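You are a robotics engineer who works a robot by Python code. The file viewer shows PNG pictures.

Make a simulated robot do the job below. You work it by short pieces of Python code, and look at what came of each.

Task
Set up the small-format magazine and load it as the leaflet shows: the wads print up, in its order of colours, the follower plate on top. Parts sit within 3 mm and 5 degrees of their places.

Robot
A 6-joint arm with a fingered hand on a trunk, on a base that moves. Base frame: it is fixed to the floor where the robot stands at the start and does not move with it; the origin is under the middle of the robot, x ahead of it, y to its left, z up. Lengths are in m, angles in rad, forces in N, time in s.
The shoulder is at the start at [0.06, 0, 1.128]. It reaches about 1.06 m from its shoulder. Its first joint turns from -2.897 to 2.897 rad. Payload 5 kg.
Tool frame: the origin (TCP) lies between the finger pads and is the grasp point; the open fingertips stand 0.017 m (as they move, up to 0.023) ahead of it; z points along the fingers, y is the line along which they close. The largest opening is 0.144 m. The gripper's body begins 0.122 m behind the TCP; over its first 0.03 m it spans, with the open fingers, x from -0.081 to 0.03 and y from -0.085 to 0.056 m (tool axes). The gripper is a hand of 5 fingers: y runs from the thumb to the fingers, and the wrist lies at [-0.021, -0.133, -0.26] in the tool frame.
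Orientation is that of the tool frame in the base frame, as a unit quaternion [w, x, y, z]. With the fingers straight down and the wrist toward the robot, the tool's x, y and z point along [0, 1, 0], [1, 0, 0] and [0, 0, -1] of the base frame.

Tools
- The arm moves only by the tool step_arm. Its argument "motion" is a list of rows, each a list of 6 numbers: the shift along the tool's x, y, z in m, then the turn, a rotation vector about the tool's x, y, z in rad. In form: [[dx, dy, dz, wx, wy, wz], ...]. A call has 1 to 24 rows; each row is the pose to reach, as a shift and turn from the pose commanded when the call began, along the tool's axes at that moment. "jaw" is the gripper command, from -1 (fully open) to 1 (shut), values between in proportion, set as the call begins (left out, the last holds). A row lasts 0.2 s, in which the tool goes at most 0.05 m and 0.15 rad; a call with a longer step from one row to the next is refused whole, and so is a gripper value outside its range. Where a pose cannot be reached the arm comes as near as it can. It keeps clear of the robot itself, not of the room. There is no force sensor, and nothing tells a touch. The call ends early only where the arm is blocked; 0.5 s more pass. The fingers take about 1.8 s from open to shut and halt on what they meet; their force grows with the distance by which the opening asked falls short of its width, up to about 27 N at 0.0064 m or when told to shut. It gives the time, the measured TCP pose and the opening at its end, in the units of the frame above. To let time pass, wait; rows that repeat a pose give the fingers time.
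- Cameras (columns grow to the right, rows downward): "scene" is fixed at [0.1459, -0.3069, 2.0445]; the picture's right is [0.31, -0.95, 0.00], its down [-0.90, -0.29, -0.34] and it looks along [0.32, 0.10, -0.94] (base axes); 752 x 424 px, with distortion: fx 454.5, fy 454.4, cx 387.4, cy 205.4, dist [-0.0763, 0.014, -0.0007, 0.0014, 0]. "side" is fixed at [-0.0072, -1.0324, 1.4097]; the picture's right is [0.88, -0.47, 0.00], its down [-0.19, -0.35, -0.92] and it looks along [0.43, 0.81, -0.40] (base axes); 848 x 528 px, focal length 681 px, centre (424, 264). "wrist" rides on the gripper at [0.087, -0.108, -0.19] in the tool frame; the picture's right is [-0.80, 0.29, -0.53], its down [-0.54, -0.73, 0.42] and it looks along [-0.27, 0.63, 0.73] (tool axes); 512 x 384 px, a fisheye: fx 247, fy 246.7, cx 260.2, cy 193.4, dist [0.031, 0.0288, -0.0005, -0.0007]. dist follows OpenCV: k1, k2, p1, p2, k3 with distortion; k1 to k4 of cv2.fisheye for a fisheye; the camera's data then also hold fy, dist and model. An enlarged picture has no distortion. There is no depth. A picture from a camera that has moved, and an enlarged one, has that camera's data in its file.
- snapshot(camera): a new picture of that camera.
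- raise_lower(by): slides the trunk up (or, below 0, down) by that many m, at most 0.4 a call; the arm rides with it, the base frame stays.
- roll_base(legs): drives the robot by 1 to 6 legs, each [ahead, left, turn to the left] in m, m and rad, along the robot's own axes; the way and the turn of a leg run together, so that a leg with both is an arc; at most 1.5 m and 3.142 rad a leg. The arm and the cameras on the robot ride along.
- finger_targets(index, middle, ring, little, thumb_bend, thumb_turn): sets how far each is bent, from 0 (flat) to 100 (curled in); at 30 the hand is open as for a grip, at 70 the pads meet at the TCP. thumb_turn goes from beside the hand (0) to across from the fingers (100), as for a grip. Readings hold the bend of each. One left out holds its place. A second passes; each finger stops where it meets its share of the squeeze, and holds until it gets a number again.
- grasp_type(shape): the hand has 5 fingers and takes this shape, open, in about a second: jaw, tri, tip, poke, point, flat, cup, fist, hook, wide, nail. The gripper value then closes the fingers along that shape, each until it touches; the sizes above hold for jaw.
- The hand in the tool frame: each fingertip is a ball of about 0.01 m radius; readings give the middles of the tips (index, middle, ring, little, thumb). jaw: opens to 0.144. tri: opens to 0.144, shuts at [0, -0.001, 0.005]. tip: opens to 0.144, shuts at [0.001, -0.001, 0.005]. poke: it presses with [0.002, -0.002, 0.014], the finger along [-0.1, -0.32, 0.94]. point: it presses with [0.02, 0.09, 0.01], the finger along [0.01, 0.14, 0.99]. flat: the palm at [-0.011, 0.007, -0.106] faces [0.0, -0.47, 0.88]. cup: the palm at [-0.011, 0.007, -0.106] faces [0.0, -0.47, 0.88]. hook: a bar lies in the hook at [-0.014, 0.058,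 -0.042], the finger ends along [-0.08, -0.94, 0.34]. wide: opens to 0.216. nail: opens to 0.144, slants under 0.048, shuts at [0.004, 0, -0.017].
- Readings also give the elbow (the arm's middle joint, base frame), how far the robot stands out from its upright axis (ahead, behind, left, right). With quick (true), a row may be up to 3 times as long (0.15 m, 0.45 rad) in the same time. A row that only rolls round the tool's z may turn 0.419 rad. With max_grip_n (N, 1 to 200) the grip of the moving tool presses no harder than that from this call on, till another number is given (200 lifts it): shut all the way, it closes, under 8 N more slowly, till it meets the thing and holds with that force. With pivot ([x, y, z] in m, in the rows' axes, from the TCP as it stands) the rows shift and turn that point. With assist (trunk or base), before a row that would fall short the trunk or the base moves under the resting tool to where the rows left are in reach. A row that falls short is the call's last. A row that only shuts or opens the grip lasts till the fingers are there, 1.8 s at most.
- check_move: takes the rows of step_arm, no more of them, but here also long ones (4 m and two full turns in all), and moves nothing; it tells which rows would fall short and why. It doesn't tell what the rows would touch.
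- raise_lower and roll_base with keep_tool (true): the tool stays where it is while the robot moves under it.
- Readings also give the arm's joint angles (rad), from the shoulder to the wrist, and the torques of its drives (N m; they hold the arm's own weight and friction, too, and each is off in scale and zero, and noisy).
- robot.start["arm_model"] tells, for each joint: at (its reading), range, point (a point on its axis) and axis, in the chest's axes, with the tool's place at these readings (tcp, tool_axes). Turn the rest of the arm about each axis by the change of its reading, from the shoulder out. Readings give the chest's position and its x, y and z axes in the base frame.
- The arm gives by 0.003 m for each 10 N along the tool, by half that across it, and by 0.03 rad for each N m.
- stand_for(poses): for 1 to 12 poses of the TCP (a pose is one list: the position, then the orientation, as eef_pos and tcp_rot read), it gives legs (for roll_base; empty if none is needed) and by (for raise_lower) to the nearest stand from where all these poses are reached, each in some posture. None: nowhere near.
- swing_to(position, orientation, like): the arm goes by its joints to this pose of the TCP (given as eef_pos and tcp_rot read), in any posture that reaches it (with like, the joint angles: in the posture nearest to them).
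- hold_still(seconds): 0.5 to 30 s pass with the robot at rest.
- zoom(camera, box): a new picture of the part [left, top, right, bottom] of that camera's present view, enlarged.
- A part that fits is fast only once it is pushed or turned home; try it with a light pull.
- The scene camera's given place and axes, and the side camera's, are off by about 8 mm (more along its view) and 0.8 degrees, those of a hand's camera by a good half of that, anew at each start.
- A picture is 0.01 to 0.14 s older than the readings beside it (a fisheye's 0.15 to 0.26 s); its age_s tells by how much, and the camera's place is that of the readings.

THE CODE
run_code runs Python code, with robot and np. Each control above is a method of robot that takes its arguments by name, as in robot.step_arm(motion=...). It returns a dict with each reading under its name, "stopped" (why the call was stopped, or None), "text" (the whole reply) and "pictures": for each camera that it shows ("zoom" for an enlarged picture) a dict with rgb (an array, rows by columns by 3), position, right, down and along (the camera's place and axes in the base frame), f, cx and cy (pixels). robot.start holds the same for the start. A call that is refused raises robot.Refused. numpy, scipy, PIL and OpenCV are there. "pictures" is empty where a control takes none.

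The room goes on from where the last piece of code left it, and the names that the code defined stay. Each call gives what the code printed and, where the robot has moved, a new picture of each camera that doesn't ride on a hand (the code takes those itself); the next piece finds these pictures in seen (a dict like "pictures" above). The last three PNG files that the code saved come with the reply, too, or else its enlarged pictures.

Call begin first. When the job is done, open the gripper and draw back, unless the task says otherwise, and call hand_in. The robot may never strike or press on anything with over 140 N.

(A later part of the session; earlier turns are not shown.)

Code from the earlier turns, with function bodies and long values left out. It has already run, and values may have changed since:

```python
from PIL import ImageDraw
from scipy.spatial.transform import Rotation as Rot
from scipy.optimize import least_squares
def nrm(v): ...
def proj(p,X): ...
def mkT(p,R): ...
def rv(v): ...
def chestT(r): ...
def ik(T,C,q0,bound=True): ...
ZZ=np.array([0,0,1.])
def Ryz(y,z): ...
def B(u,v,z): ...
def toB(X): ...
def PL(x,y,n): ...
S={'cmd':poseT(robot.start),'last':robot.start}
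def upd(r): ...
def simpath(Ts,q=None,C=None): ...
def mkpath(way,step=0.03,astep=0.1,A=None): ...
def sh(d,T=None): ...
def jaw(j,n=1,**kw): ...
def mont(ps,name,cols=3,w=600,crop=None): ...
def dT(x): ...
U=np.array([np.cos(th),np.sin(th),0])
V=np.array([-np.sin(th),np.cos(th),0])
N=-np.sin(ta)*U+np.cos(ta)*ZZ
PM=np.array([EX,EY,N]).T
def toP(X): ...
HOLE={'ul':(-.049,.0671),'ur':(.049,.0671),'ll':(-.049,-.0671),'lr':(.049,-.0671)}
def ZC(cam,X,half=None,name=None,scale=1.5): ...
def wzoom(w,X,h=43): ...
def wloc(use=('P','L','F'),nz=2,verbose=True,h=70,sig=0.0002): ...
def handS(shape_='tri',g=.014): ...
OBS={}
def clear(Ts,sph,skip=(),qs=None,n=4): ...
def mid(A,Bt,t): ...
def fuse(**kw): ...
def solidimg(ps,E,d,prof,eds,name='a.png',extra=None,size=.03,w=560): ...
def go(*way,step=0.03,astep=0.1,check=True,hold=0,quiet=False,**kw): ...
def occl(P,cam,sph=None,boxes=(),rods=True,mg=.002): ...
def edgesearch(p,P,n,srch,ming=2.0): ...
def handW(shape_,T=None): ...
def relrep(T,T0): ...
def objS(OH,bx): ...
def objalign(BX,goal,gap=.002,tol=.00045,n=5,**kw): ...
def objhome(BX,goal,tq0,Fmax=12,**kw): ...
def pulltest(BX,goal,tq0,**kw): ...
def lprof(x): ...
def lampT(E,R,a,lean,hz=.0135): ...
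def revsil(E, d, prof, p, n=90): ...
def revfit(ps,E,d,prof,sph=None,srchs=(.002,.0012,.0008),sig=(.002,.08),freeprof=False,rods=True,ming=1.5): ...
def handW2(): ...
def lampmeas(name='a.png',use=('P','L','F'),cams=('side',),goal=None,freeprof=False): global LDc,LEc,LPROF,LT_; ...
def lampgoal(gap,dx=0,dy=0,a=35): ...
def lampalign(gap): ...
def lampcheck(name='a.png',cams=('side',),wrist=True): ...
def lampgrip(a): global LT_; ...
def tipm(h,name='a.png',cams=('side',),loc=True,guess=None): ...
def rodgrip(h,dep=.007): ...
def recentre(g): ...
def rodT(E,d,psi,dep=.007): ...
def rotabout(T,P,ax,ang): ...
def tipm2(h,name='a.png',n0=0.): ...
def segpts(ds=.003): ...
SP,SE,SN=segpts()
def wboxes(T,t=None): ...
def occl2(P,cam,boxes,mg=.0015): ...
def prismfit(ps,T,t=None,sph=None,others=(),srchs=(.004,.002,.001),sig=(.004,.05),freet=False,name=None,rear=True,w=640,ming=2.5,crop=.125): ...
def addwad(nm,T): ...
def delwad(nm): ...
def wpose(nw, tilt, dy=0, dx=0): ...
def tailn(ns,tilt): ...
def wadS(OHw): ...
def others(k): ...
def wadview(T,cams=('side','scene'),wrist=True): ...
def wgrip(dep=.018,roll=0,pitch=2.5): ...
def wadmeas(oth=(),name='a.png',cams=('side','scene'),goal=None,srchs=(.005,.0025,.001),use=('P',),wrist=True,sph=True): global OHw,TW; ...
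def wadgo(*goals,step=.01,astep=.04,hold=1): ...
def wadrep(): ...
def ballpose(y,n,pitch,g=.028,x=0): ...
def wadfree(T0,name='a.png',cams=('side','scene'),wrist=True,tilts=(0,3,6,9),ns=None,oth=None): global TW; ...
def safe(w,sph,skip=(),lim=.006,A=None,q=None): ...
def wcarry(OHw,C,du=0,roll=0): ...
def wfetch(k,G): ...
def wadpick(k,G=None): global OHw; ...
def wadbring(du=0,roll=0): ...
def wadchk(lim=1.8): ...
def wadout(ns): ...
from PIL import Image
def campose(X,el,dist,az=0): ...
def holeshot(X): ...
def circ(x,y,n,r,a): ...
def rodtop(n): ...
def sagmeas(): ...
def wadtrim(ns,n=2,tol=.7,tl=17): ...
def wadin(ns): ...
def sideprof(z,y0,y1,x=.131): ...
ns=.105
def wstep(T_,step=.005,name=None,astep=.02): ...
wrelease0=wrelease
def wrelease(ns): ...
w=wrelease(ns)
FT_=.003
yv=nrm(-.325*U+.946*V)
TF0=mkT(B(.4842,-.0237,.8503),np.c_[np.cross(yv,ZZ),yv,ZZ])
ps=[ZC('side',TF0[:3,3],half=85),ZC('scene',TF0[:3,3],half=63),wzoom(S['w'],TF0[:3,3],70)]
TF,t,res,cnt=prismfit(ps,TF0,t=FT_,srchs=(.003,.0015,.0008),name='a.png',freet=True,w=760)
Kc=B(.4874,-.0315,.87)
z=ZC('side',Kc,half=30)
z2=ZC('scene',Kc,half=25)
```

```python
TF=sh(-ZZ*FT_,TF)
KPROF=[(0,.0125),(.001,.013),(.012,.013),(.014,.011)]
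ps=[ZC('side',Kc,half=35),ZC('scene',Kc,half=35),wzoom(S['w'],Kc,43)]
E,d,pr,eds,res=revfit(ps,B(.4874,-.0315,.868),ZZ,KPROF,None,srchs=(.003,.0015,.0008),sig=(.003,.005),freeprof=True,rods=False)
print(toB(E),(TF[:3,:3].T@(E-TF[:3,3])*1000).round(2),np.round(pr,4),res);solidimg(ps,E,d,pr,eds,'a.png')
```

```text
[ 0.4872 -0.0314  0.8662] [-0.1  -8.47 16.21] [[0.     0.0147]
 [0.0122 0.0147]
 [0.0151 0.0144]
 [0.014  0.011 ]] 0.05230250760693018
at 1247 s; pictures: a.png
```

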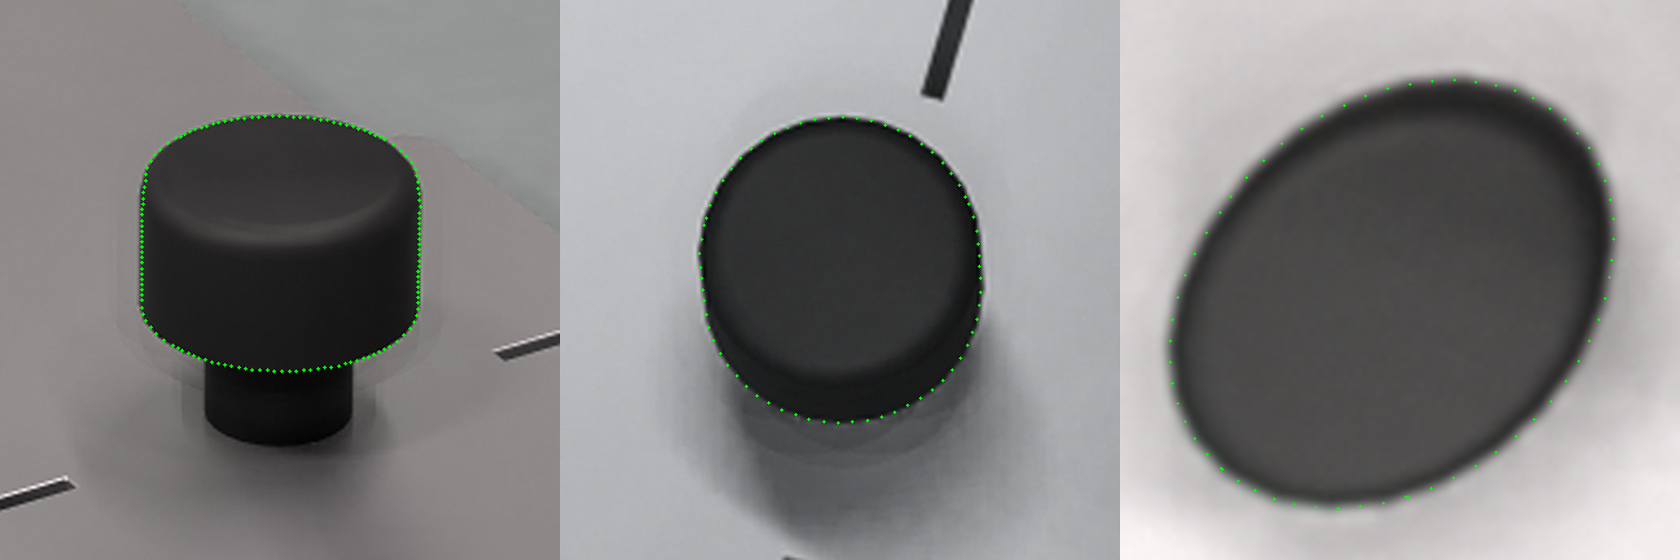

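```python
KN=np.array([0,-.0085,.0235])
def fgrip(psi,pitch=0,roll=0,hz=.0235):
    p=np.radians(psi);R=Ryz(np.array([np.sin(p),-np.cos(p),0]),np.array([0,0,-1.]))@rv(np.array([np.radians(pitch),0,0]))@rv(np.array([0,np.radians(roll),0]))
    return mkT(np.array([0,-.0085,hz])-R@np.array([0,-.0015,.005]),R)
def fplace(n,dy=0,dx=0,tilt=0):
    R=PM@rv(np.array([np.radians(tilt),0,0]));return mkT(PL(dx,rodtop(n)+dy,n)-R@np.array([0,-.0602,0]),R)
# refresh the tips in the model
for h in HOLE: print(h,OBS['T'+h][0],[np.round(toP(np.array(a)),4) if np.shape(a)==(3,) else a for a in OBS['T'+h][1:]])
C_=chestT(S['last']);q_now=np.array(S['last']['joint angles'])
hs=handS('tri',.05)
for psi in (60,75,90,105,120):
  for pitch,roll in ((0,0),(10,0),(0,10),(0,-10),(10,-10)):
    G_=fgrip(psi,pitch,roll);Tp=TF@G_;q1,e1=ik(Tp,C_,q_now)
    c1=clear([Tp,sh(ZZ*.02,Tp)],hs,('table','knob'),[q1,q1],n=1)[0]
    Ts=mkpath([sh(N*.08+ZZ*.03),fplace(.2)@G_,fplace(.12)@G_],.015,.06);ok,i,q2,e,qs=simpath(Ts);m=len(mkpath([sh(N*.08+ZZ*.03),fplace(.2)@G_],.015,.06))
    c2=clear(Ts[-1:],hs,('stk',),[q2],n=1)[0]
    print(psi,pitch,roll,'pick',e1<1e-3,q1[[1,3,4,5,6]].round(2),c1[:2],'| place',ok,q2[[1,3,4,5,6]].round(2),'q2min %.2f'%np.array(qs)[m-1:,1].min() if len(qs)>=m else '',c2[:2])
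```

```text
ul c [array([-0.049 ,  0.0641,  0.15  ]), array([-0.049 ,  0.0631,  0.176 ]), 0.007]
ur c [array([0.049 , 0.0641, 0.15  ]), array([0.049 , 0.0631, 0.176 ]), 0.007]
ll c [array([-0.049 , -0.0701,  0.15  ]), array([-0.049 , -0.0711,  0.176 ]), 0.007]
lr c [array([ 0.049 , -0.0701,  0.15  ]), array([ 0.049 , -0.0711,  0.176 ]), 0.007]
60 0 0 pick True [ 0.07  2.56  0.23 -0.16 -0.11] ('stk73', np.float64(-6.7)) | place True [-0.22  2.34 -1.15  0.84  2.79] q2min -0.48 ('Tlr', np.float64(-1.9))
60 10 0 pick True [ 0.12  2.42 -0.16  0.15  0.12] ('stk63', np.float64(-14.3)) | place True [-0.29  2.43 -0.97  0.52  2.7 ] q2min -0.57 ('Tlr', np.float64(-6.0))
60 0 10 pick True [ 0.1   2.56  2.13  0.3  -2.28] ('stk73', np.float64(-3.5)) | place False [-0.41  2.49 -1.33  0.93  3.  ] q2min -0.50 ('Tlr', np.float64(-6.3))
60 0 -10 pick True [ 0.08  2.55 -2.04  0.32  1.95] ('stk73', np.float64(-8.4)) | place True [-0.19  2.23 -0.9   0.91  2.38] q2min -0.43 ('Tlr', np.float64(3.1))
60 10 -10 pick True [ 0.13  2.41 -1.04  0.3   0.92] ('stk73', np.float64(-20.2)) | place True [-0.25  2.31 -0.63  0.65  2.16] q2min -0.50 ('Rlr', np.float64(0.3))
75 0 0 pick True [ 0.09  2.53  1.99  0.26 -2.39] ('stk73', np.float64(-15.3)) | place True [-0.24  2.43 -1.46  0.8   2.89] q2min -0.53 ('Tlr', np.float64(8.9))
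75 10 0 pick True [ 0.14  2.4   0.65  0.23 -1.01] ('stk73', np.float64(-21.4)) | place True [-0.31  2.49 -1.32  0.46  2.84] q2min -0.61 ('Tlr', np.float64(-3.1))
75 0 10 pick True [ 0.15  2.48  1.55  0.47 -2.08] ('stk73', np.float64(-10.5)) | place False [-0.61  2.57 -1.3   0.64  2.48]  ('Tlr', np.float64(2.9))
75 0 -10 pick True [ 0.07  2.57  0.23 -0.18 -0.38] ('stk73', np.float64(-14.0)) | place True [-0.21  2.31 -1.18  0.86  2.46] q2min -0.47 ('Rlr', np.float64(15.8))
75 10 -10 pick True [ 0.12  2.43 -0.6   0.14  0.28] ('stk63', np.float64(-20.4)) | place True [-0.27  2.36 -0.9   0.58  2.24] q2min -0.53 ('Tlr', np.float64(6.4))
90 0 0 pick True [ 0.14  2.47  1.46  0.45 -2.25] ('stk73', np.float64(-23.0)) | place False [-0.58  2.57 -1.4   0.73  2.4 ]  ('Tlr', np.float64(11.5))
90 10 0 pick True [ 0.17  2.35  0.79  0.39 -1.5 ] ('stk73', np.float64(-21.6)) | place False [-0.62  2.57 -0.88  0.4   1.96]  ('Tlr', np.float64(6.5))
90 0 10 pick True [ 0.22  2.38  1.19  0.65 -2.08] ('stk63', np.float64(-17.1)) | place False [-0.65  2.57 -1.14  0.34  2.08]  ('Tlr', np.float64(-0.1))
90 0 -10 pick True [ 0.08  2.55  2.06  0.28 -2.76] ('stk73', np.float64(-18.0)) | place True [-0.23  2.4  -1.48  0.83  2.56] q2min -0.51 ('Tlr', np.float64(23.0))
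90 10 -10 pick True [ 0.12  2.42  0.65  0.16 -1.26] ('stk73', np.float64(-13.3)) | place True [-0.29  2.42 -1.22  0.52  2.36] q2min -0.57 ('Tlr', np.float64(18.2))
105 0 0 pick True [ 0.2   2.38  1.13  0.64 -2.3 ] ('stk73', np.float64(-26.4)) | place False [-0.63  2.57 -1.35  0.45  2.1 ]  ('Tlr', np.float64(19.3))
105 10 0 pick True [ 0.21  2.3   0.73  0.56 -1.79] ('stk73', np.float64(-23.3)) | place False [-0.63  2.57 -0.6   0.22  1.45]  ('Tlr', np.float64(14.8))
105 0 10 pick True [ 0.3   2.27  0.91  0.83 -2.15] ('stk63', np.float64(-26.1)) | place False [-0.64  2.57 -0.62  0.09  1.41]  ('Tlr', np.float64(7.1))
105 0 -10 pick True [ 0.12  2.5   1.5   0.47 -2.6 ] ('stk73', np.float64(-7.4)) | place False [-0.54  2.57 -1.55  0.87  2.3 ]  ('Tur', np.float64(22.1))
105 10 -10 pick True [ 0.14  2.4   0.9   0.33 -1.87] ('Tll', np.float64(-10.4)) | place True [-0.31  2.48 -1.6   0.48  2.51] q2min -0.60 ('Tur', np.float64(19.6))
120 0 0 pick True [ 0.27  2.28  0.88  0.82 -2.4 ] ('stk73', np.float64(-20.3)) | place False [-0.64  2.57 -1.19  0.16  1.77]  ('Tll', np.float64(11.4))
120 10 0 pick True [ 0.26  2.23  0.62  0.72 -2.01] ('stk73', np.float64(-18.9)) | place False [-0.62  2.57  0.24  0.11  0.41]  ('Tur', np.float64(10.1))
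120 0 10 pick True [ 0.38  2.15  0.68  1.   -2.25] ('stk73', np.float64(-25.8)) | place False [-0.63  2.57  1.47  0.19 -0.97]  ('Tll', np.float64(6.0))
120 0 -10 pick True [ 0.18  2.42  1.16  0.66 -2.64] ('stk73', np.float64(-3.3)) | place False [-0.62  2.57 -1.5   0.53  1.97]  ('Tur', np.float64(9.4))
120 10 -10 pick True [ 0.17  2.36  0.84  0.51 -2.17] ('Tll', np.float64(-15.5)) | place False [-0.62  2.57 -1.19  0.37  1.78]  ('Tur', np.float64(1.6))
at 1247 s; pictures: none, as the robot has not moved
```

```python
for h in ('ll','lr'): OBS['T'+h]=('c',PL(HOLE[h][0],-.0723,.15),PL(HOLE[h][0],-.0730,.176),.007)
hs2=handS('tri',.042)
for psi in (-30,-15,0,15,30,45):
  for pitch,roll in ((0,0),(0,-10),(0,10),(-6,0)):
    G_=fgrip(psi,pitch,roll);Tp=TF@G_;q1,e1=ik(Tp,C_,np.array([.1,.1,0,2.4,-1.2,.6,1.8]))
    c1=clear([Tp,sh(ZZ*.02,Tp)],hs,('table','knob'),[q1,q1],n=1)[0]
    Ts=mkpath([sh(N*.08+ZZ*.03),fplace(.2)@G_,fplace(.12)@G_],.015,.06);ok,i,q2,e,qs=simpath(Ts);m=len(mkpath([sh(N*.08+ZZ*.03),fplace(.2)@G_],.015,.06))
    c2=clear(Ts[-1:],hs2,('stk',),[q2],n=1)[0]
    print(psi,pitch,roll,'pick',e1<1e-3,q1[[1,3,4,5,6]].round(2),c1[0],float(c1[1]),'| place',ok,q2[[1,3,4,5,6]].round(2),'q2min %.2f'%np.array(qs)[m-1:,1].min() if len(qs)>=m else '',c2[0],float(c2[1]),c2[3])
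```

```text
-30 0 0 pick True [ 0.37  2.13 -1.04  1.23  2.11] Tll 18.3 | place False [-0.25  1.98  0.08  1.36 -3.  ]  Tll -0.5 [-0.013, 0.057, -0.029]
-30 0 -10 pick True [ 0.46  1.99 -0.99  1.39  1.84] stk73 -2.0 | place False [-0.28  2.    0.25  1.35 -3.  ]  Tll 0.6 [-0.013, 0.057, -0.029]
-30 0 10 pick True [ 0.3   2.26 -1.14  1.1   2.41] Tll 33.4 | place False [-0.23  1.97 -0.1   1.38 -3.  ]  Tll 0.4 [-0.014, 0.06, -0.038]
-30 -6 0 pick True [ 0.42  2.1  -1.12  1.34  2.14] stk73 17.3 | place False [-0.19  1.9   0.05  1.49 -3.  ]  Tll 4.6 [-0.013, 0.057, -0.029]
-15 0 0 pick True [ 0.3   2.24 -1.14  1.07  2.06] stk73 9.8 | place False [-0.25  1.96 -0.09  1.36 -3.  ]  Tll 3.9 [-0.013, 0.057, -0.029]
-15 0 -10 pick True [ 0.39  2.1  -1.07  1.24  1.79] stk73 -7.0 | place False [-0.26  1.96  0.07  1.36 -3.  ]  Tll 9.4 [-0.013, 0.057, -0.029]
-15 0 10 pick True [ 0.23  2.38 -1.28  0.93  2.39] stk73 29.2 | place False [-0.24  1.97 -0.26  1.37 -3.  ]  Tll -2.2 [-0.014, 0.06, -0.038]
-15 -6 0 pick True [ 0.34  2.23 -1.24  1.17  2.14] stk73 10.8 | place False [-0.18  1.86 -0.12  1.5  -3.  ]  Tll 7.3 [-0.013, 0.057, -0.029]
0 0 0 pick True [ 0.23  2.35 -1.26  0.89  2.03] stk73 1.0 | place True [-0.11  2.07 -0.21  1.09  2.56] q2min -0.32 Tll 9.2 [-0.04, 0.048, -0.052]
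0 0 -10 pick True [ 0.32  2.21 -1.17  1.07  1.76] stk73 -10.9 | place True [-0.07  2.03 -0.06  1.19  2.21] q2min -0.27 Tlr 10.7 [0.014, 0.06, -0.038]
0 0 10 pick True [ 0.16  2.48 -1.46  0.74  2.39] stk73 19.3 | place False [-0.26  2.02 -0.45  1.33 -3.  ]  Tll 0.8 [-0.04, 0.048, -0.052]
0 -6 0 pick True [ 0.26  2.36 -1.39  1.    2.15] stk73 6.3 | place True [-0.04  1.97 -0.3   1.25  2.54] q2min -0.25 Tll 16.0 [-0.04, 0.048, -0.052]
15 0 0 pick True [ 0.16  2.44 -1.42  0.71  2.02] stk73 -5.0 | place True [-0.14  2.11 -0.41  1.02  2.59] q2min -0.36 Tlr 3.9 [0.013, 0.057, -0.029]
15 0 -10 pick True [ 0.25  2.31 -1.29  0.9   1.74] stk73 -2.9 | place True [-0.1   2.05 -0.25  1.11  2.23] q2min -0.31 Tlr -2.2 [0.014, 0.06, -0.038]
15 0 10 pick True [ 0.1   2.56 -1.71  0.55  2.43] stk73 9.7 | place True [-0.14  2.15 -0.64  0.99  2.97] q2min -0.37 Tll 2.9 [-0.04, 0.048, -0.052]
15 -6 0 pick True [ 0.18  2.47 -1.59  0.82  2.19] stk73 5.2 | place True [-0.07  2.02 -0.5   1.18  2.58] q2min -0.29 Tlr 7.3 [0.013, 0.057, -0.029]
30 0 0 pick True [ 0.11  2.51 -1.63  0.51  2.04] stk73 -2.9 | place True [-0.17  2.18 -0.63  0.95  2.64] q2min -0.40 Tlr -0.5 [0.013, 0.057, -0.029]
30 0 -10 pick True [ 0.18  2.41 -1.45  0.72  1.74] stk73 -4.0 | place True [-0.13  2.09 -0.44  1.04  2.26] q2min -0.35 Tlr 0.4 [0.014, 0.06, -0.038]
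30 0 10 pick False [ 0.08  2.57 -2.01  0.33  2.5 ] stk73 1.1 | place False [-0.17  2.23 -0.86  0.94  3.  ] q2min -0.42 Tlr 0.6 [0.013, 0.057, -0.029]
30 -6 0 pick True [ 0.12  2.57 -1.89  0.63  2.28] stk73 8.0 | place True [-0.11  2.09 -0.72  1.11  2.64] q2min -0.33 Tlr 4.6 [0.013, 0.057, -0.029]
45 0 0 pick True [ 0.08  2.56 -1.99  0.31  2.19] stk73 -2.1 | place True [-0.2   2.26 -0.88  0.88  2.71] q2min -0.44 Tlr 0.8 [-0.013, 0.057, -0.029]
45 0 -10 pick True [ 0.12  2.49 -1.67  0.52  1.78] stk73 -0.8 | place True [-0.16  2.15 -0.66  0.97  2.31] q2min -0.39 Tlr 0.4 [-0.013, 0.057, -0.029]
45 0 10 pick False [ 0.07  2.57 -2.74  0.17  3.  ] stk73 -4.2 | place False [-0.33  2.38 -1.1   0.95  3.  ] q2min -0.46 Tlr 3.0 [-0.013, 0.057, -0.029]
45 -6 0 pick False [ 0.1   2.57 -2.19  0.42  2.36] stk73 8.5 | place True [-0.13  2.18 -0.96  1.05  2.71] q2min -0.37 Tlr 5.7 [-0.013, 0.057, -0.029]
at 1247 s; pictures: none, as the robot has not moved
```

```python
print({k:np.round(v,4).tolist() for k,v in S['last'].items() if 'tip' in k},S['last']['opening'])
def fgrip(psi,pitch=0,roll=0,hz=.0235):
    p=np.radians(psi);R=Ryz(np.array([np.sin(p),-np.cos(p),0]),np.array([0,0,-1.]))@rv(np.array([np.radians(pitch),0,0]))@rv(np.array([0,np.radians(roll),0]))
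    return mkT(np.array([0,-.0085,hz])-R@np.array([0,0,.005]),R)
out=[]
for psi in (-8,-4,0,4,8):
  for pitch,roll in ((-4,3),(-4,6),(-7,3),(-7,6),(-7,0),(-10,3)):
    G_=fgrip(psi,pitch,roll);Tp=TF@G_;q1,e1=ik(Tp,C_,np.array([.1,.1,0,2.4,-1.2,.6,1.8]))
    c1=clear([Tp,sh(ZZ*.02,Tp)],hs,('table','knob'),[q1,q1],n=1)[0]
    qa,ea=ik(fplace(.21)@G_,C_,np.array([.4,-.2,0,2.1,-.2,1.2,2.6]));q2,e2=ik(fplace(.12)@G_,C_,qa)
    c2=clear([fplace(.12)@G_],hs2,('stk',),[q2],n=1)[0]
    print(psi,pitch,roll,c1[0],float(c1[1]),'| place',max(ea,e2)<1e-3,'q2 %.2f q7 %.2f %.2f'%(qa[1],qa[6],q2[6]),c2[0],float(c2[1]))
```

```text
{'fingertips': [[0.0125, 0.0236, 0.0063], [-0.0117, 0.0236, 0.0049], [-0.0349, -0.0102, -0.0791], [-0.0509, -0.0124, -0.0883], [0.0002, -0.0267, 0.0044]]} 0.0284
-8 -4 3 stk73 13.0 | place True q2 -0.28 q7 2.53 2.63 Tll 9.9
-8 -4 6 stk73 18.6 | place True q2 -0.28 q7 2.63 2.73 Tll 8.2
-8 -7 3 stk73 15.2 | place True q2 -0.24 q7 2.52 2.62 Tll 11.3
-8 -7 6 stk73 20.6 | place True q2 -0.24 q7 2.61 2.71 Tll 9.6
-8 -7 0 stk73 10.1 | place True q2 -0.23 q7 2.43 2.53 Tll 13.1
-8 -10 3 stk73 18.4 | place True q2 -0.20 q7 2.50 2.60 Tll 12.9
-4 -4 3 stk73 11.3 | place True q2 -0.29 q7 2.54 2.64 Tll 13.0
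-4 -4 6 stk73 16.8 | place True q2 -0.29 q7 2.63 2.74 Tll 11.1
-4 -7 3 stk73 14.1 | place True q2 -0.25 q7 2.52 2.62 Tll 14.2
-4 -7 6 stk73 19.2 | place True q2 -0.25 q7 2.61 2.71 Tll 12.4
-4 -7 0 stk73 9.3 | place True q2 -0.24 q7 2.43 2.53 Tll 16.0
-4 -10 3 stk73 17.7 | place True q2 -0.21 q7 2.50 2.60 Tll 15.4
0 -4 3 stk73 9.7 | place True q2 -0.30 q7 2.54 2.65 Tll 11.8
0 -4 6 stk73 15.0 | place True q2 -0.31 q7 2.64 2.75 Tll 9.3
0 -7 3 stk73 13.1 | place True q2 -0.26 q7 2.53 2.63 Tll 15.3
0 -7 6 stk73 17.9 | place True q2 -0.27 q7 2.62 2.72 Tll 12.9
0 -7 0 stk73 8.7 | place True q2 -0.26 q7 2.44 2.54 Tll 17.8
0 -10 3 stk73 17.2 | place True q2 -0.22 q7 2.51 2.61 Tll 18.3
4 -4 3 stk73 8.3 | place True q2 -0.31 q7 2.55 2.66 Tll 11.2
4 -4 6 stk73 13.2 | place True q2 -0.32 q7 2.64 2.76 Tll 8.3
4 -7 3 stk73 12.2 | place True q2 -0.27 q7 2.53 2.64 Tll 14.4
4 -7 6 stk73 16.6 | place True q2 -0.28 q7 2.63 2.74 Tll 11.6
4 -7 0 stk73 8.4 | place True q2 -0.27 q7 2.44 2.55 Tlr 16.0
4 -10 3 stk73 16.7 | place True q2 -0.23 q7 2.52 2.62 Tll 17.7
8 -4 3 stk73 7.1 | place True q2 -0.32 q7 2.55 2.67 Tll 11.4
8 -4 6 stk73 11.6 | place True q2 -0.33 q7 2.65 2.77 Tll 8.1
8 -7 3 stk73 11.5 | place True q2 -0.29 q7 2.54 2.65 Tll 14.2
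8 -7 6 stk73 15.5 | place True q2 -0.29 q7 2.64 2.75 Tll 11.1
8 -7 0 stk73 8.2 | place True q2 -0.28 q7 2.45 2.56 Tlr 13.1
8 -10 3 stk73 15.7 | place True q2 -0.25 q7 2.53 2.64 Tlr 15.3
at 1247 s; pictures: none, as the robot has not moved
```

```python
GF=fgrip(-3,-6,3);Tp=TF@GF;OHf=np.linalg.inv(GF)
OBS['knob']=('c',B(.4872,-.0314,.86),B(.4872,-.0314,.868),.0147)
def folS(OH):
    P=np.r_[np.c_[SP[::3],np.full(len(SP[::3]),.0015)],[(x,y,.0015) for x in (-.02,0,.02) for y in np.arange(-.09,.091,.015)]]
    return np.c_[P@OH[:3,:3].T+OH[:3,3],np.full(len(P),.002)]
app=[sh(N*.03+ZZ*.02),mkT(B(.52,.07,1.22),mid(S['cmd'],Tp,.8)[:3,:3]),mkT(B(.49,.09,1.08),Tp[:3,:3]),sh(-U*.015+V*.06+ZZ*.05,Tp),sh(-U*.006+V*.004+ZZ*.03,Tp)]
ok,qg=safe(app+[Tp],hs,('knob','table'));print(ok,qg.round(2))
def fpose_(kB,yw,tl):
    # follower pose by its knob centre; yw: turn from its bench pose toward the magazine (0..1); tl: tilt in degrees
    a0=np.arctan2(TF[:3,1]@V,TF[:3,1]@U);a=a0*(1-yw);yv=U*np.cos(a)+V*np.sin(a);R=np.c_[np.cross(yv,ZZ),yv,ZZ]@rv(np.array([np.radians(tl),0,0]))
    return mkT(kB-R@KN,R)
print(toB(fplace(.215)[:3,3]+fplace(.215)[:3,:3]@KN))
def fcarry(OH):
    iv=np.linalg.inv(OH)
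    return [t@iv for t in (fpose_(B(.465,.04,.92),0,0),fpose_(B(.46,.10,1.02),.15,0),fpose_(B(.46,.10,1.15),.7,20),fpose_(B(.465,-.01,1.2),1,46),sh(ZZ*.01,fplace(.235,.004)),fplace(.205,.004))]
ok,q_=safe([sh(ZZ*.015,Tp)]+fcarry(OHf),np.r_[handS('tri',.028),folS(OHf)],('knob','table'),A=Tp,q=qg);print(ok,q_.round(2))
```

```text
reach True 51 51 q2min -0.19 q4min 1.32 q6 0.99..1.67 [('stk73', 16.6, 49), ('Tll', 23.3, 46), ('Rll', 25.1, 47)]
True [ 0.    0.26  0.    2.37 -1.4   0.99  2.24]
[ 0.4939 -0.101   1.1547]
reach True 57 57 q2min -0.33 q4min 1.72 q6 1.01..2.20 [('tray', 12.0, 3), ('stk73', 13.2, 0), ('Tur', 22.8, 56)]
True [ 0.53 -0.25  0.    2.03 -0.37  1.43  2.53]
at 1247 s; pictures: none, as the robot has not moved
```

```python
go(*app[:3],step=.035,astep=.12,quiet=True,jaw=.33);go(*app[3:],step=.015,hold=1,quiet=True)
fuse();ps=[ZC('side',Kc+ZZ*.06,half=140),ZC('scene',Kc,half=75),wzoom(S['w'],Kc,95)]
T2,t,res,cnt=prismfit(ps,sh(ZZ*(FT_-1e-4),TF),t=1e-4,sph=handW('tri'),srchs=(.002,.001),name='a.png',rear=False);print(relrep(T2,sh(ZZ*FT_,TF)),res,cnt,S['last']['opening'])
```

```text
wloc n=5 res=0.12 true B [ 0.481  -0.0265  0.9085] true-cmd mm [0.1 0.5 0. ] deg [-0.13 -0.23  0.25]
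mm [-0.17 -0.03  0.14] deg [ 0.18 -0.07  0.09] 0.09938096614125054 [(0, 105), (1, 74), (2, 110)] 0.0468
at 1255 s; pictures: scene, side, a.png
```

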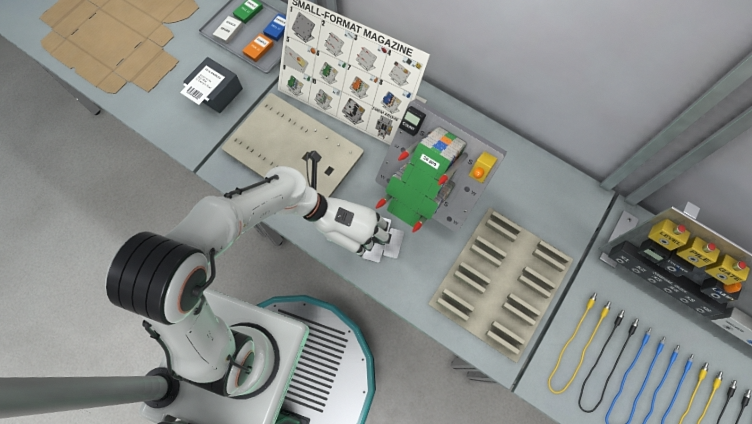

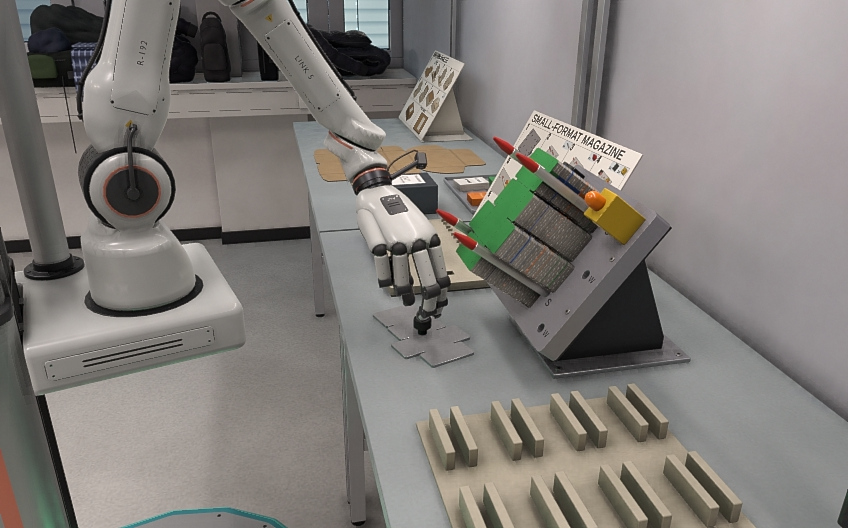

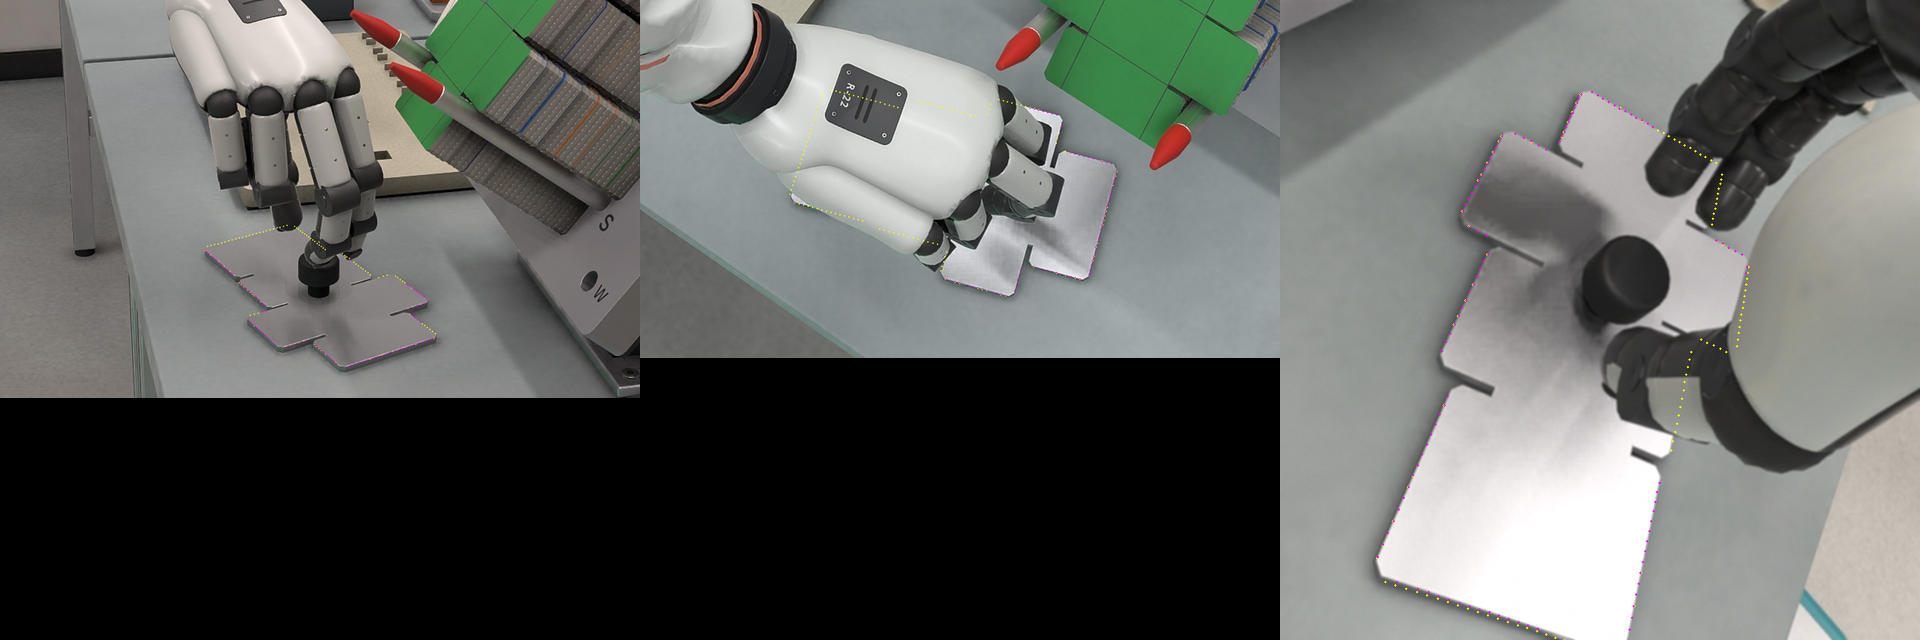

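```python
GF=fgrip(-3,-6,3,.023);Tp=TF@GF
go(sh(ZZ*.018,Tp),sh(ZZ*.006,Tp),step=.006,hold=1,quiet=True);fuse();go(Tp,step=.003,hold=1,quiet=True);T=wloc()
print('knob in tool',(T[:3,:3].T@(TF[:3,3]+TF[:3,:3]@KN-T[:3,3])*1000).round(1))
r=jaw(1,2,max_grip_n=14);print(r['opening'],np.round(r['fingertips'],4).tolist());T=wloc();OHf=np.linalg.inv(T)@TF
def fmeas(name='a.png',cams=('side','scene'),srchs=(.004,.002,.001),use=('P','L','F'),goal=None):
    global OHf,TW
    T=wloc(use=use,verbose=False);T0=T@OHf;c=T0[:3,3]
    ps=[ZC(cm,c,half={'side':110,'scene':70}[cm]) for cm in cams]+[wzoom(S['w'],c+T0[:3,1]*.01,105)]
    up=lambda T_,s:sh(T_[:3,2]*s*(FT_-1e-4),T_)
    T2,t,res,cnt=prismfit(ps,up(T0,1),t=1e-4,sph=handW('tri'),name=name,srchs=srchs,sig=(.003,.05),rear=False);TW=up(T2,-1);S['ops']=ps
    OHf=np.linalg.inv(T)@TW
    print('change',relrep(TW,T0),'res %.2f'%res,cnt,'| knob in tool',((OHf[:3,3]+OHf[:3,:3]@KN)*1000).round(1),'rot vs plan',np.degrees(Rot.from_matrix(GF[:3,:3]@OHf[:3,:3]).as_rotvec()).round(1),S['last']['opening'])
    if goal is not None: print('   to goal',relrep(TW,goal))
fmeas(None,goal=TF)
go(sh(ZZ*.012),step=.003,hold=1,quiet=True);fmeas(goal=TF)
```

```text
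wloc n=5 res=0.12 true B [ 0.4871 -0.0311  0.884 ] true-cmd mm [ 0.2 -0.1 -0. ] deg [0.32 0.08 0.17]
wloc n=5 res=0.07 true B [ 0.4865 -0.0302  0.8773] true-cmd mm [-0.4  0.8 -0.7] deg [-0.14 -0.14  0.18]
knob in tool [0.3 1.  3.9]
0.0221 [[0.0116, 0.0206, 0.005], [-0.0127, 0.0198, 0.005], [-0.0361, -0.0098, -0.0854], [-0.0505, -0.0101, -0.0933], [0.0001, -0.0233, 0.004]]
wloc n=5 res=0.15 true B [ 0.4867 -0.0295  0.8773] true-cmd mm [-0.2  1.5 -0.7] deg [-0.05 -0.02  0.17]
change mm [ 0.05 -0.54  0.38] deg [ 0.2  -0.03  0.12] res 0.12 [(0, 109), (1, 75), (2, 101)] | knob in tool [-0.   2.2  3.7] rot vs plan [ 0.3 -0.  -0.1] 0.0222
   to goal mm [ 0.05 -0.54  0.38] deg [ 0.2  -0.03  0.12]
change mm [ 1.02 -0.28 -0.46] deg [ 0.64 -3.15  0.36] res 0.24 [(0, 71), (1, 43), (2, 94)] | knob in tool [-0.2  2.7  4.3] rot vs plan [ 0.9 -3.2  0.3] 0.021
   to goal mm [ 0.66 -3.35 12.87] deg [ 0.73 -3.26  0.35]
at 1262 s; pictures: scene, side, a.png
```

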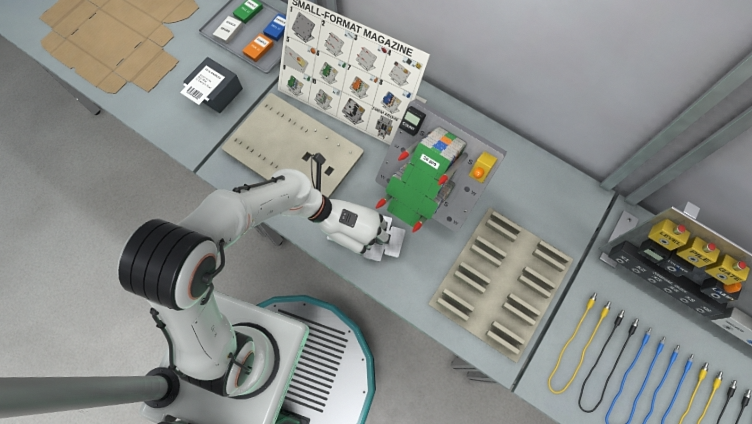

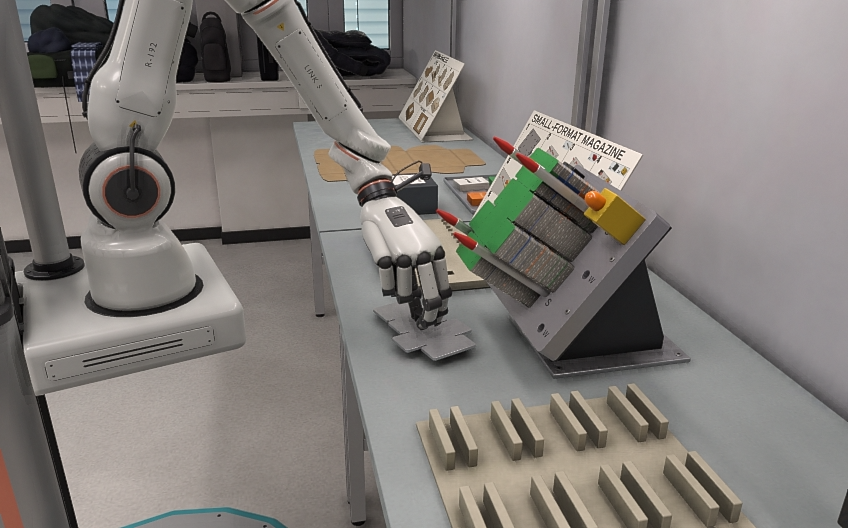

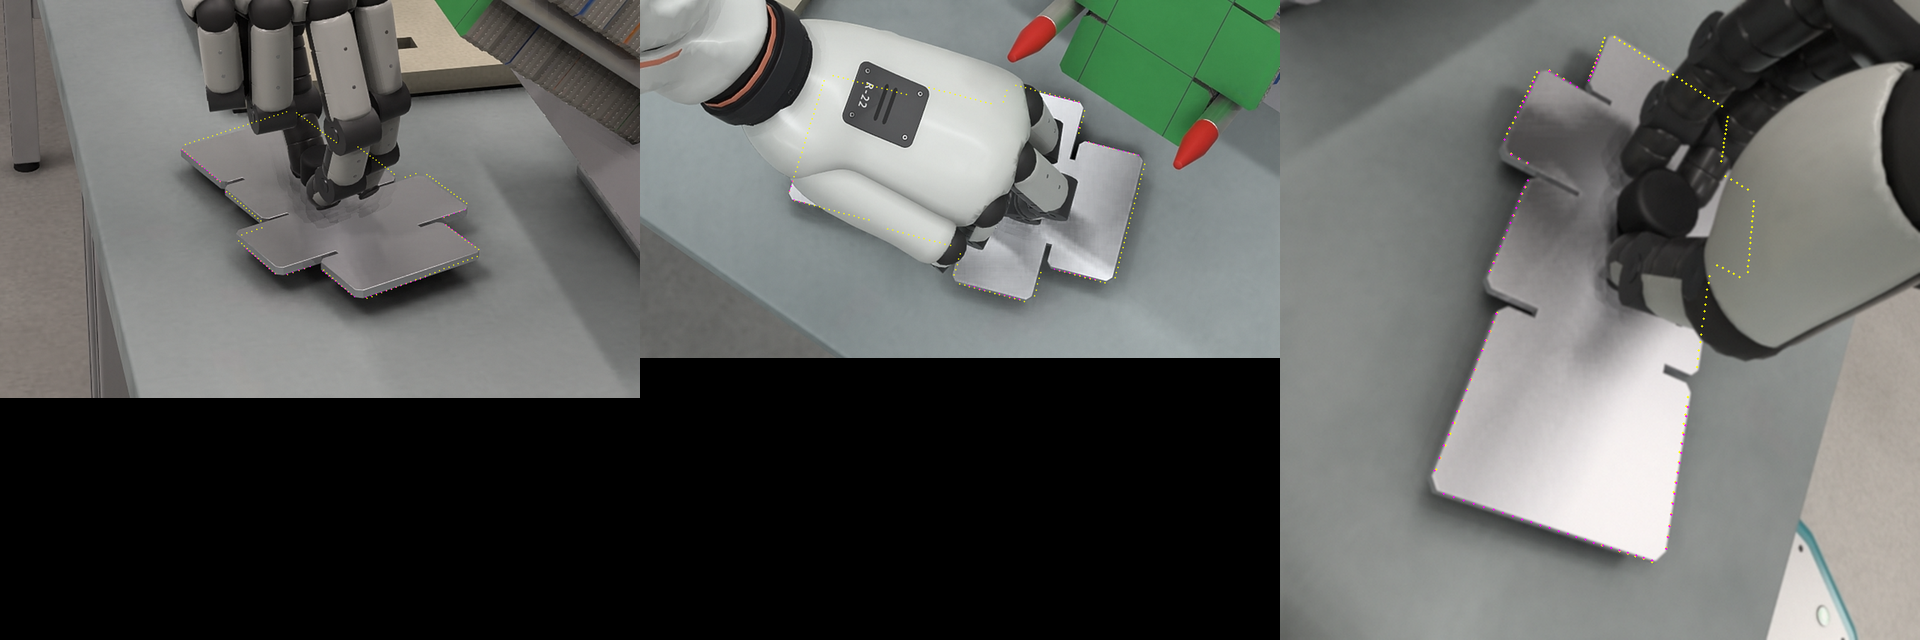

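```python
def thinfit(ps,T,sph=None,others=(),srchs=(.003,.0015,.0008),sig=(.003,.05),name=None,t=.003,w=640,rods=True):
    T0=T.copy();x=np.zeros(6)
    def pts(T,idx,z): return np.c_[SP[idx],np.full(len(idx),z)]@T[:3,:3].T+T[:3,3]
    for sr in srchs:
        T=T0@dT(x);obs=[]
        for ip,p in enumerate(ps):
            cam=np.array(p['position']);co=T[:3,:3].T@(cam-T[:3,3]);k=np.arange(len(SP));sv=((co[:2]-SP)*SN[:,:2]).sum(1)>0
            for idx,z in ((k,t),(k[sv],0.)):
                P=pts(T,idx,z);E=SE[idx]@T[:3,:3].T;n=np.cross(E,P-cam);n/=np.linalg.norm(n,axis=1,keepdims=True)
                Q,ok=edgesearch(p,P,n,sr,2.5);ok&=~occl(P,cam,sph,rods=rods)&~occl2(P,cam,list(others))
                if ok.sum(): obs.append((ip,idx[ok],sv[idx[ok]],Q[ok],n[ok]))
        def f(x):
            T=T0@dT(x);r=[]
            for ip,idx,sv,Q,n in obs:
                a=((Q-pts(T,idx,t))*n).sum(1);b=((Q-pts(T,idx,0))*n).sum(1);r.append(np.where(sv&(abs(b)<abs(a)),b,a)/.0004*np.where(sv,.7,1))
            return np.concatenate(r+[x[:3]/sig[0],x[3:6]/sig[1]])
        best=None
        for dz in ((0,.002,-.002) if sr>.001 else (0,)):
            s=least_squares(f,x+np.r_[0,0,dz,0,0,0],loss='cauchy',f_scale=max(.7,sr/.003),x_scale=[.001]*3+[.02]*3)
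            if best is None or s.cost<best.cost: best=s
        s=best;x=s.x
    T=T0@dT(x);res=np.median(np.abs(s.fun[:-6]))*.4
    if name:
        ims=[]
        for ip,p in enumerate(ps):
            im=Image.fromarray(p['rgb']);sc=1.5;im=im.resize((int(im.width*sc),int(im.height*sc)),Image.BICUBIC);dr=ImageDraw.Draw(im)
            for u in proj(p,pts(T,np.arange(len(SP)),t))*sc: dr.ellipse([u[0]-1,u[1]-1,u[0]+1,u[1]+1],fill=(255,255,0))
            for o in obs:
                if o[0]==ip:
                    for u in proj(p,o[3])*sc: dr.ellipse([u[0]-1,u[1]-1,u[0]+1,u[1]+1],fill=(255,0,255))
            ims.append(np.array(im))
        mont(ims,name,len(ims),w)
    return T,res,[sum(len(o[1]) for o in obs if o[0]==i) for i in range(len(ps))]
def fmeas(name='a.png',cams=('side','scene'),srchs=(.004,.002,.001,.0007),use=('P','L','F'),goal=None):
    global OHf,TW
    T=wloc(use=use,verbose=False);T0=T@OHf;c=T0[:3,3]
    ps=[ZC(cm,c,half={'side':110,'scene':70}[cm]) for cm in cams]+[wzoom(S['w'],c+T0[:3,1]*.01,105)]
    TW,res,cnt=thinfit(ps,T0,sph=handW('tri'),name=name,srchs=srchs);S['ops']=ps
    OHf=np.linalg.inv(T)@TW
    print('change',relrep(TW,T0),'res %.2f'%res,cnt,'| knob in tool',((OHf[:3,3]+OHf[:3,:3]@KN)*1000).round(1),'rot vs plan',np.degrees(Rot.from_matrix(GF[:3,:3]@OHf[:3,:3]).as_rotvec()).round(1),S['last']['opening'])
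    if goal is not None: print('   to goal',relrep(TW,goal))
fmeas(None,goal=TF);upd(robot.hold_still(seconds=2));fmeas(goal=TF);print(np.round(S['last']['fingertips'],4).tolist())
```

```text
change mm [-0.34  1.36  0.34] deg [-1.26  2.07  0.  ] res 0.09 [93, 122, 96] | knob in tool [0.2 0.9 3.6] rot vs plan [-0.4 -1.1  0.3] 0.021
   to goal mm [ 0.29 -2.   13.2 ] deg [-0.53 -1.19  0.33]
change mm [-0.04 -0.03  0.03] deg [ 0.03 -0.14 -0.03] res 0.10 [95, 121, 95] | knob in tool [0.1 1.  3.6] rot vs plan [-0.3 -1.3  0.3] 0.021
   to goal mm [ 0.25 -1.98 13.23] deg [-0.5  -1.34  0.3 ]
[[0.0119, 0.0197, 0.0049], [-0.0127, 0.0198, 0.005], [-0.0358, -0.0059, -0.0933], [-0.0536, -0.0076, -0.0998], [0.0005, -0.0219, 0.0042]]
at 1265 s; pictures: scene, side, a.png
```

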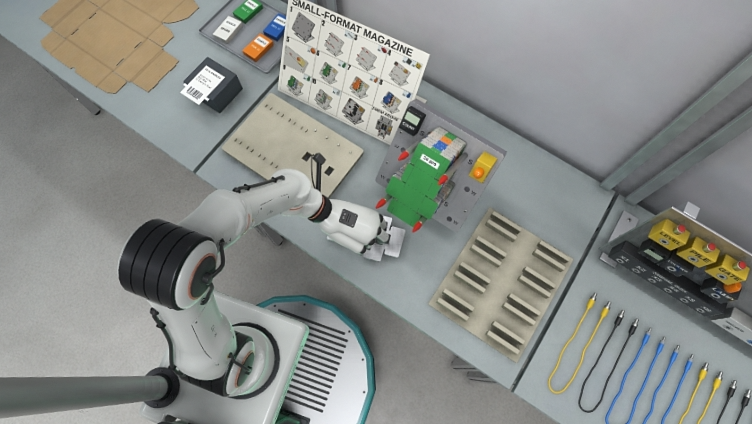

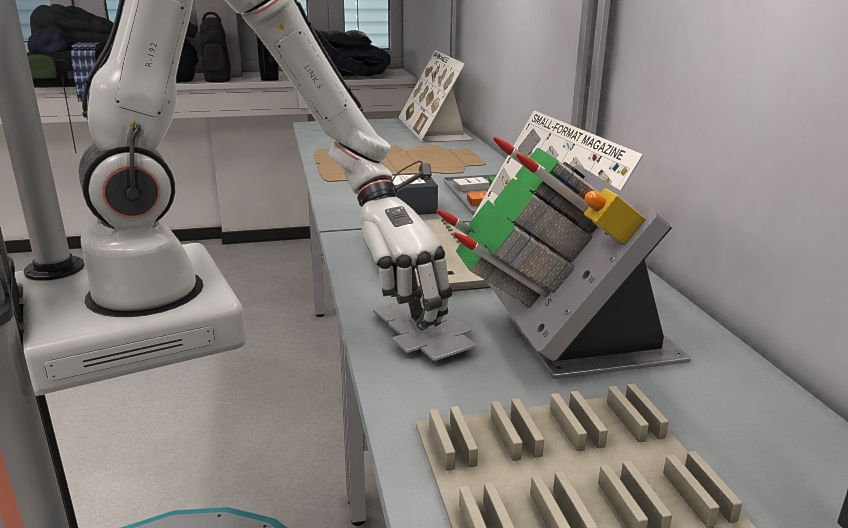

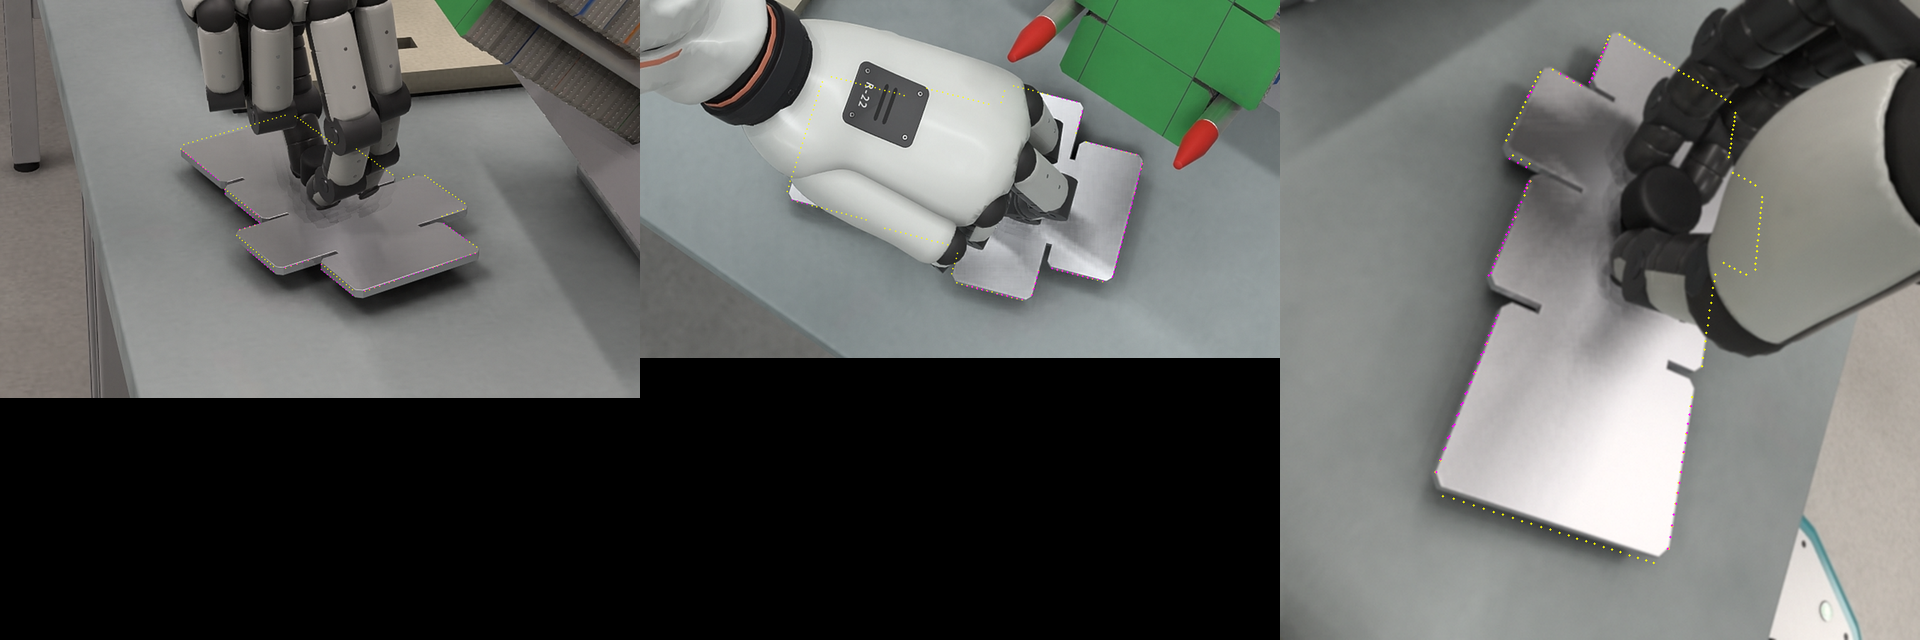

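```python
w=fcarry(OHf);ok,q_=safe([sh(ZZ*.008-U*.003)]+w,np.r_[handS('tri',.024),folS(OHf)],('knob','table'));assert ok
go(sh(ZZ*.008-U*.003),*w[:2],step=.015,astep=.05,hold=1,quiet=True);fmeas(None)
go(w[2],step=.02,astep=.06,hold=1,quiet=True);fmeas()
```

```text
reach True 57 57 q2min -0.32 q4min 1.71 q6 1.02..2.20 [('tray', 15.0, 3), ('stk73', 15.7, 0), ('Tur', 22.8, 56)]
change mm [-0.38 -0.93 -0.03] deg [-0.48  0.49  0.05] res 0.09 [155, 65, 96] | knob in tool [-0.1  1.7  3.6] rot vs plan [-0.8 -0.8  0.3] 0.0213
change mm [-0.15 -0.96 -0.43] deg [-0.34  0.6  -0.04] res 0.07 [106, 97, 143] | knob in tool [0.1 2.5 4.1] rot vs plan [-1.2 -0.2  0.3] 0.0213
at 1274 s; pictures: scene, side, a.png
```

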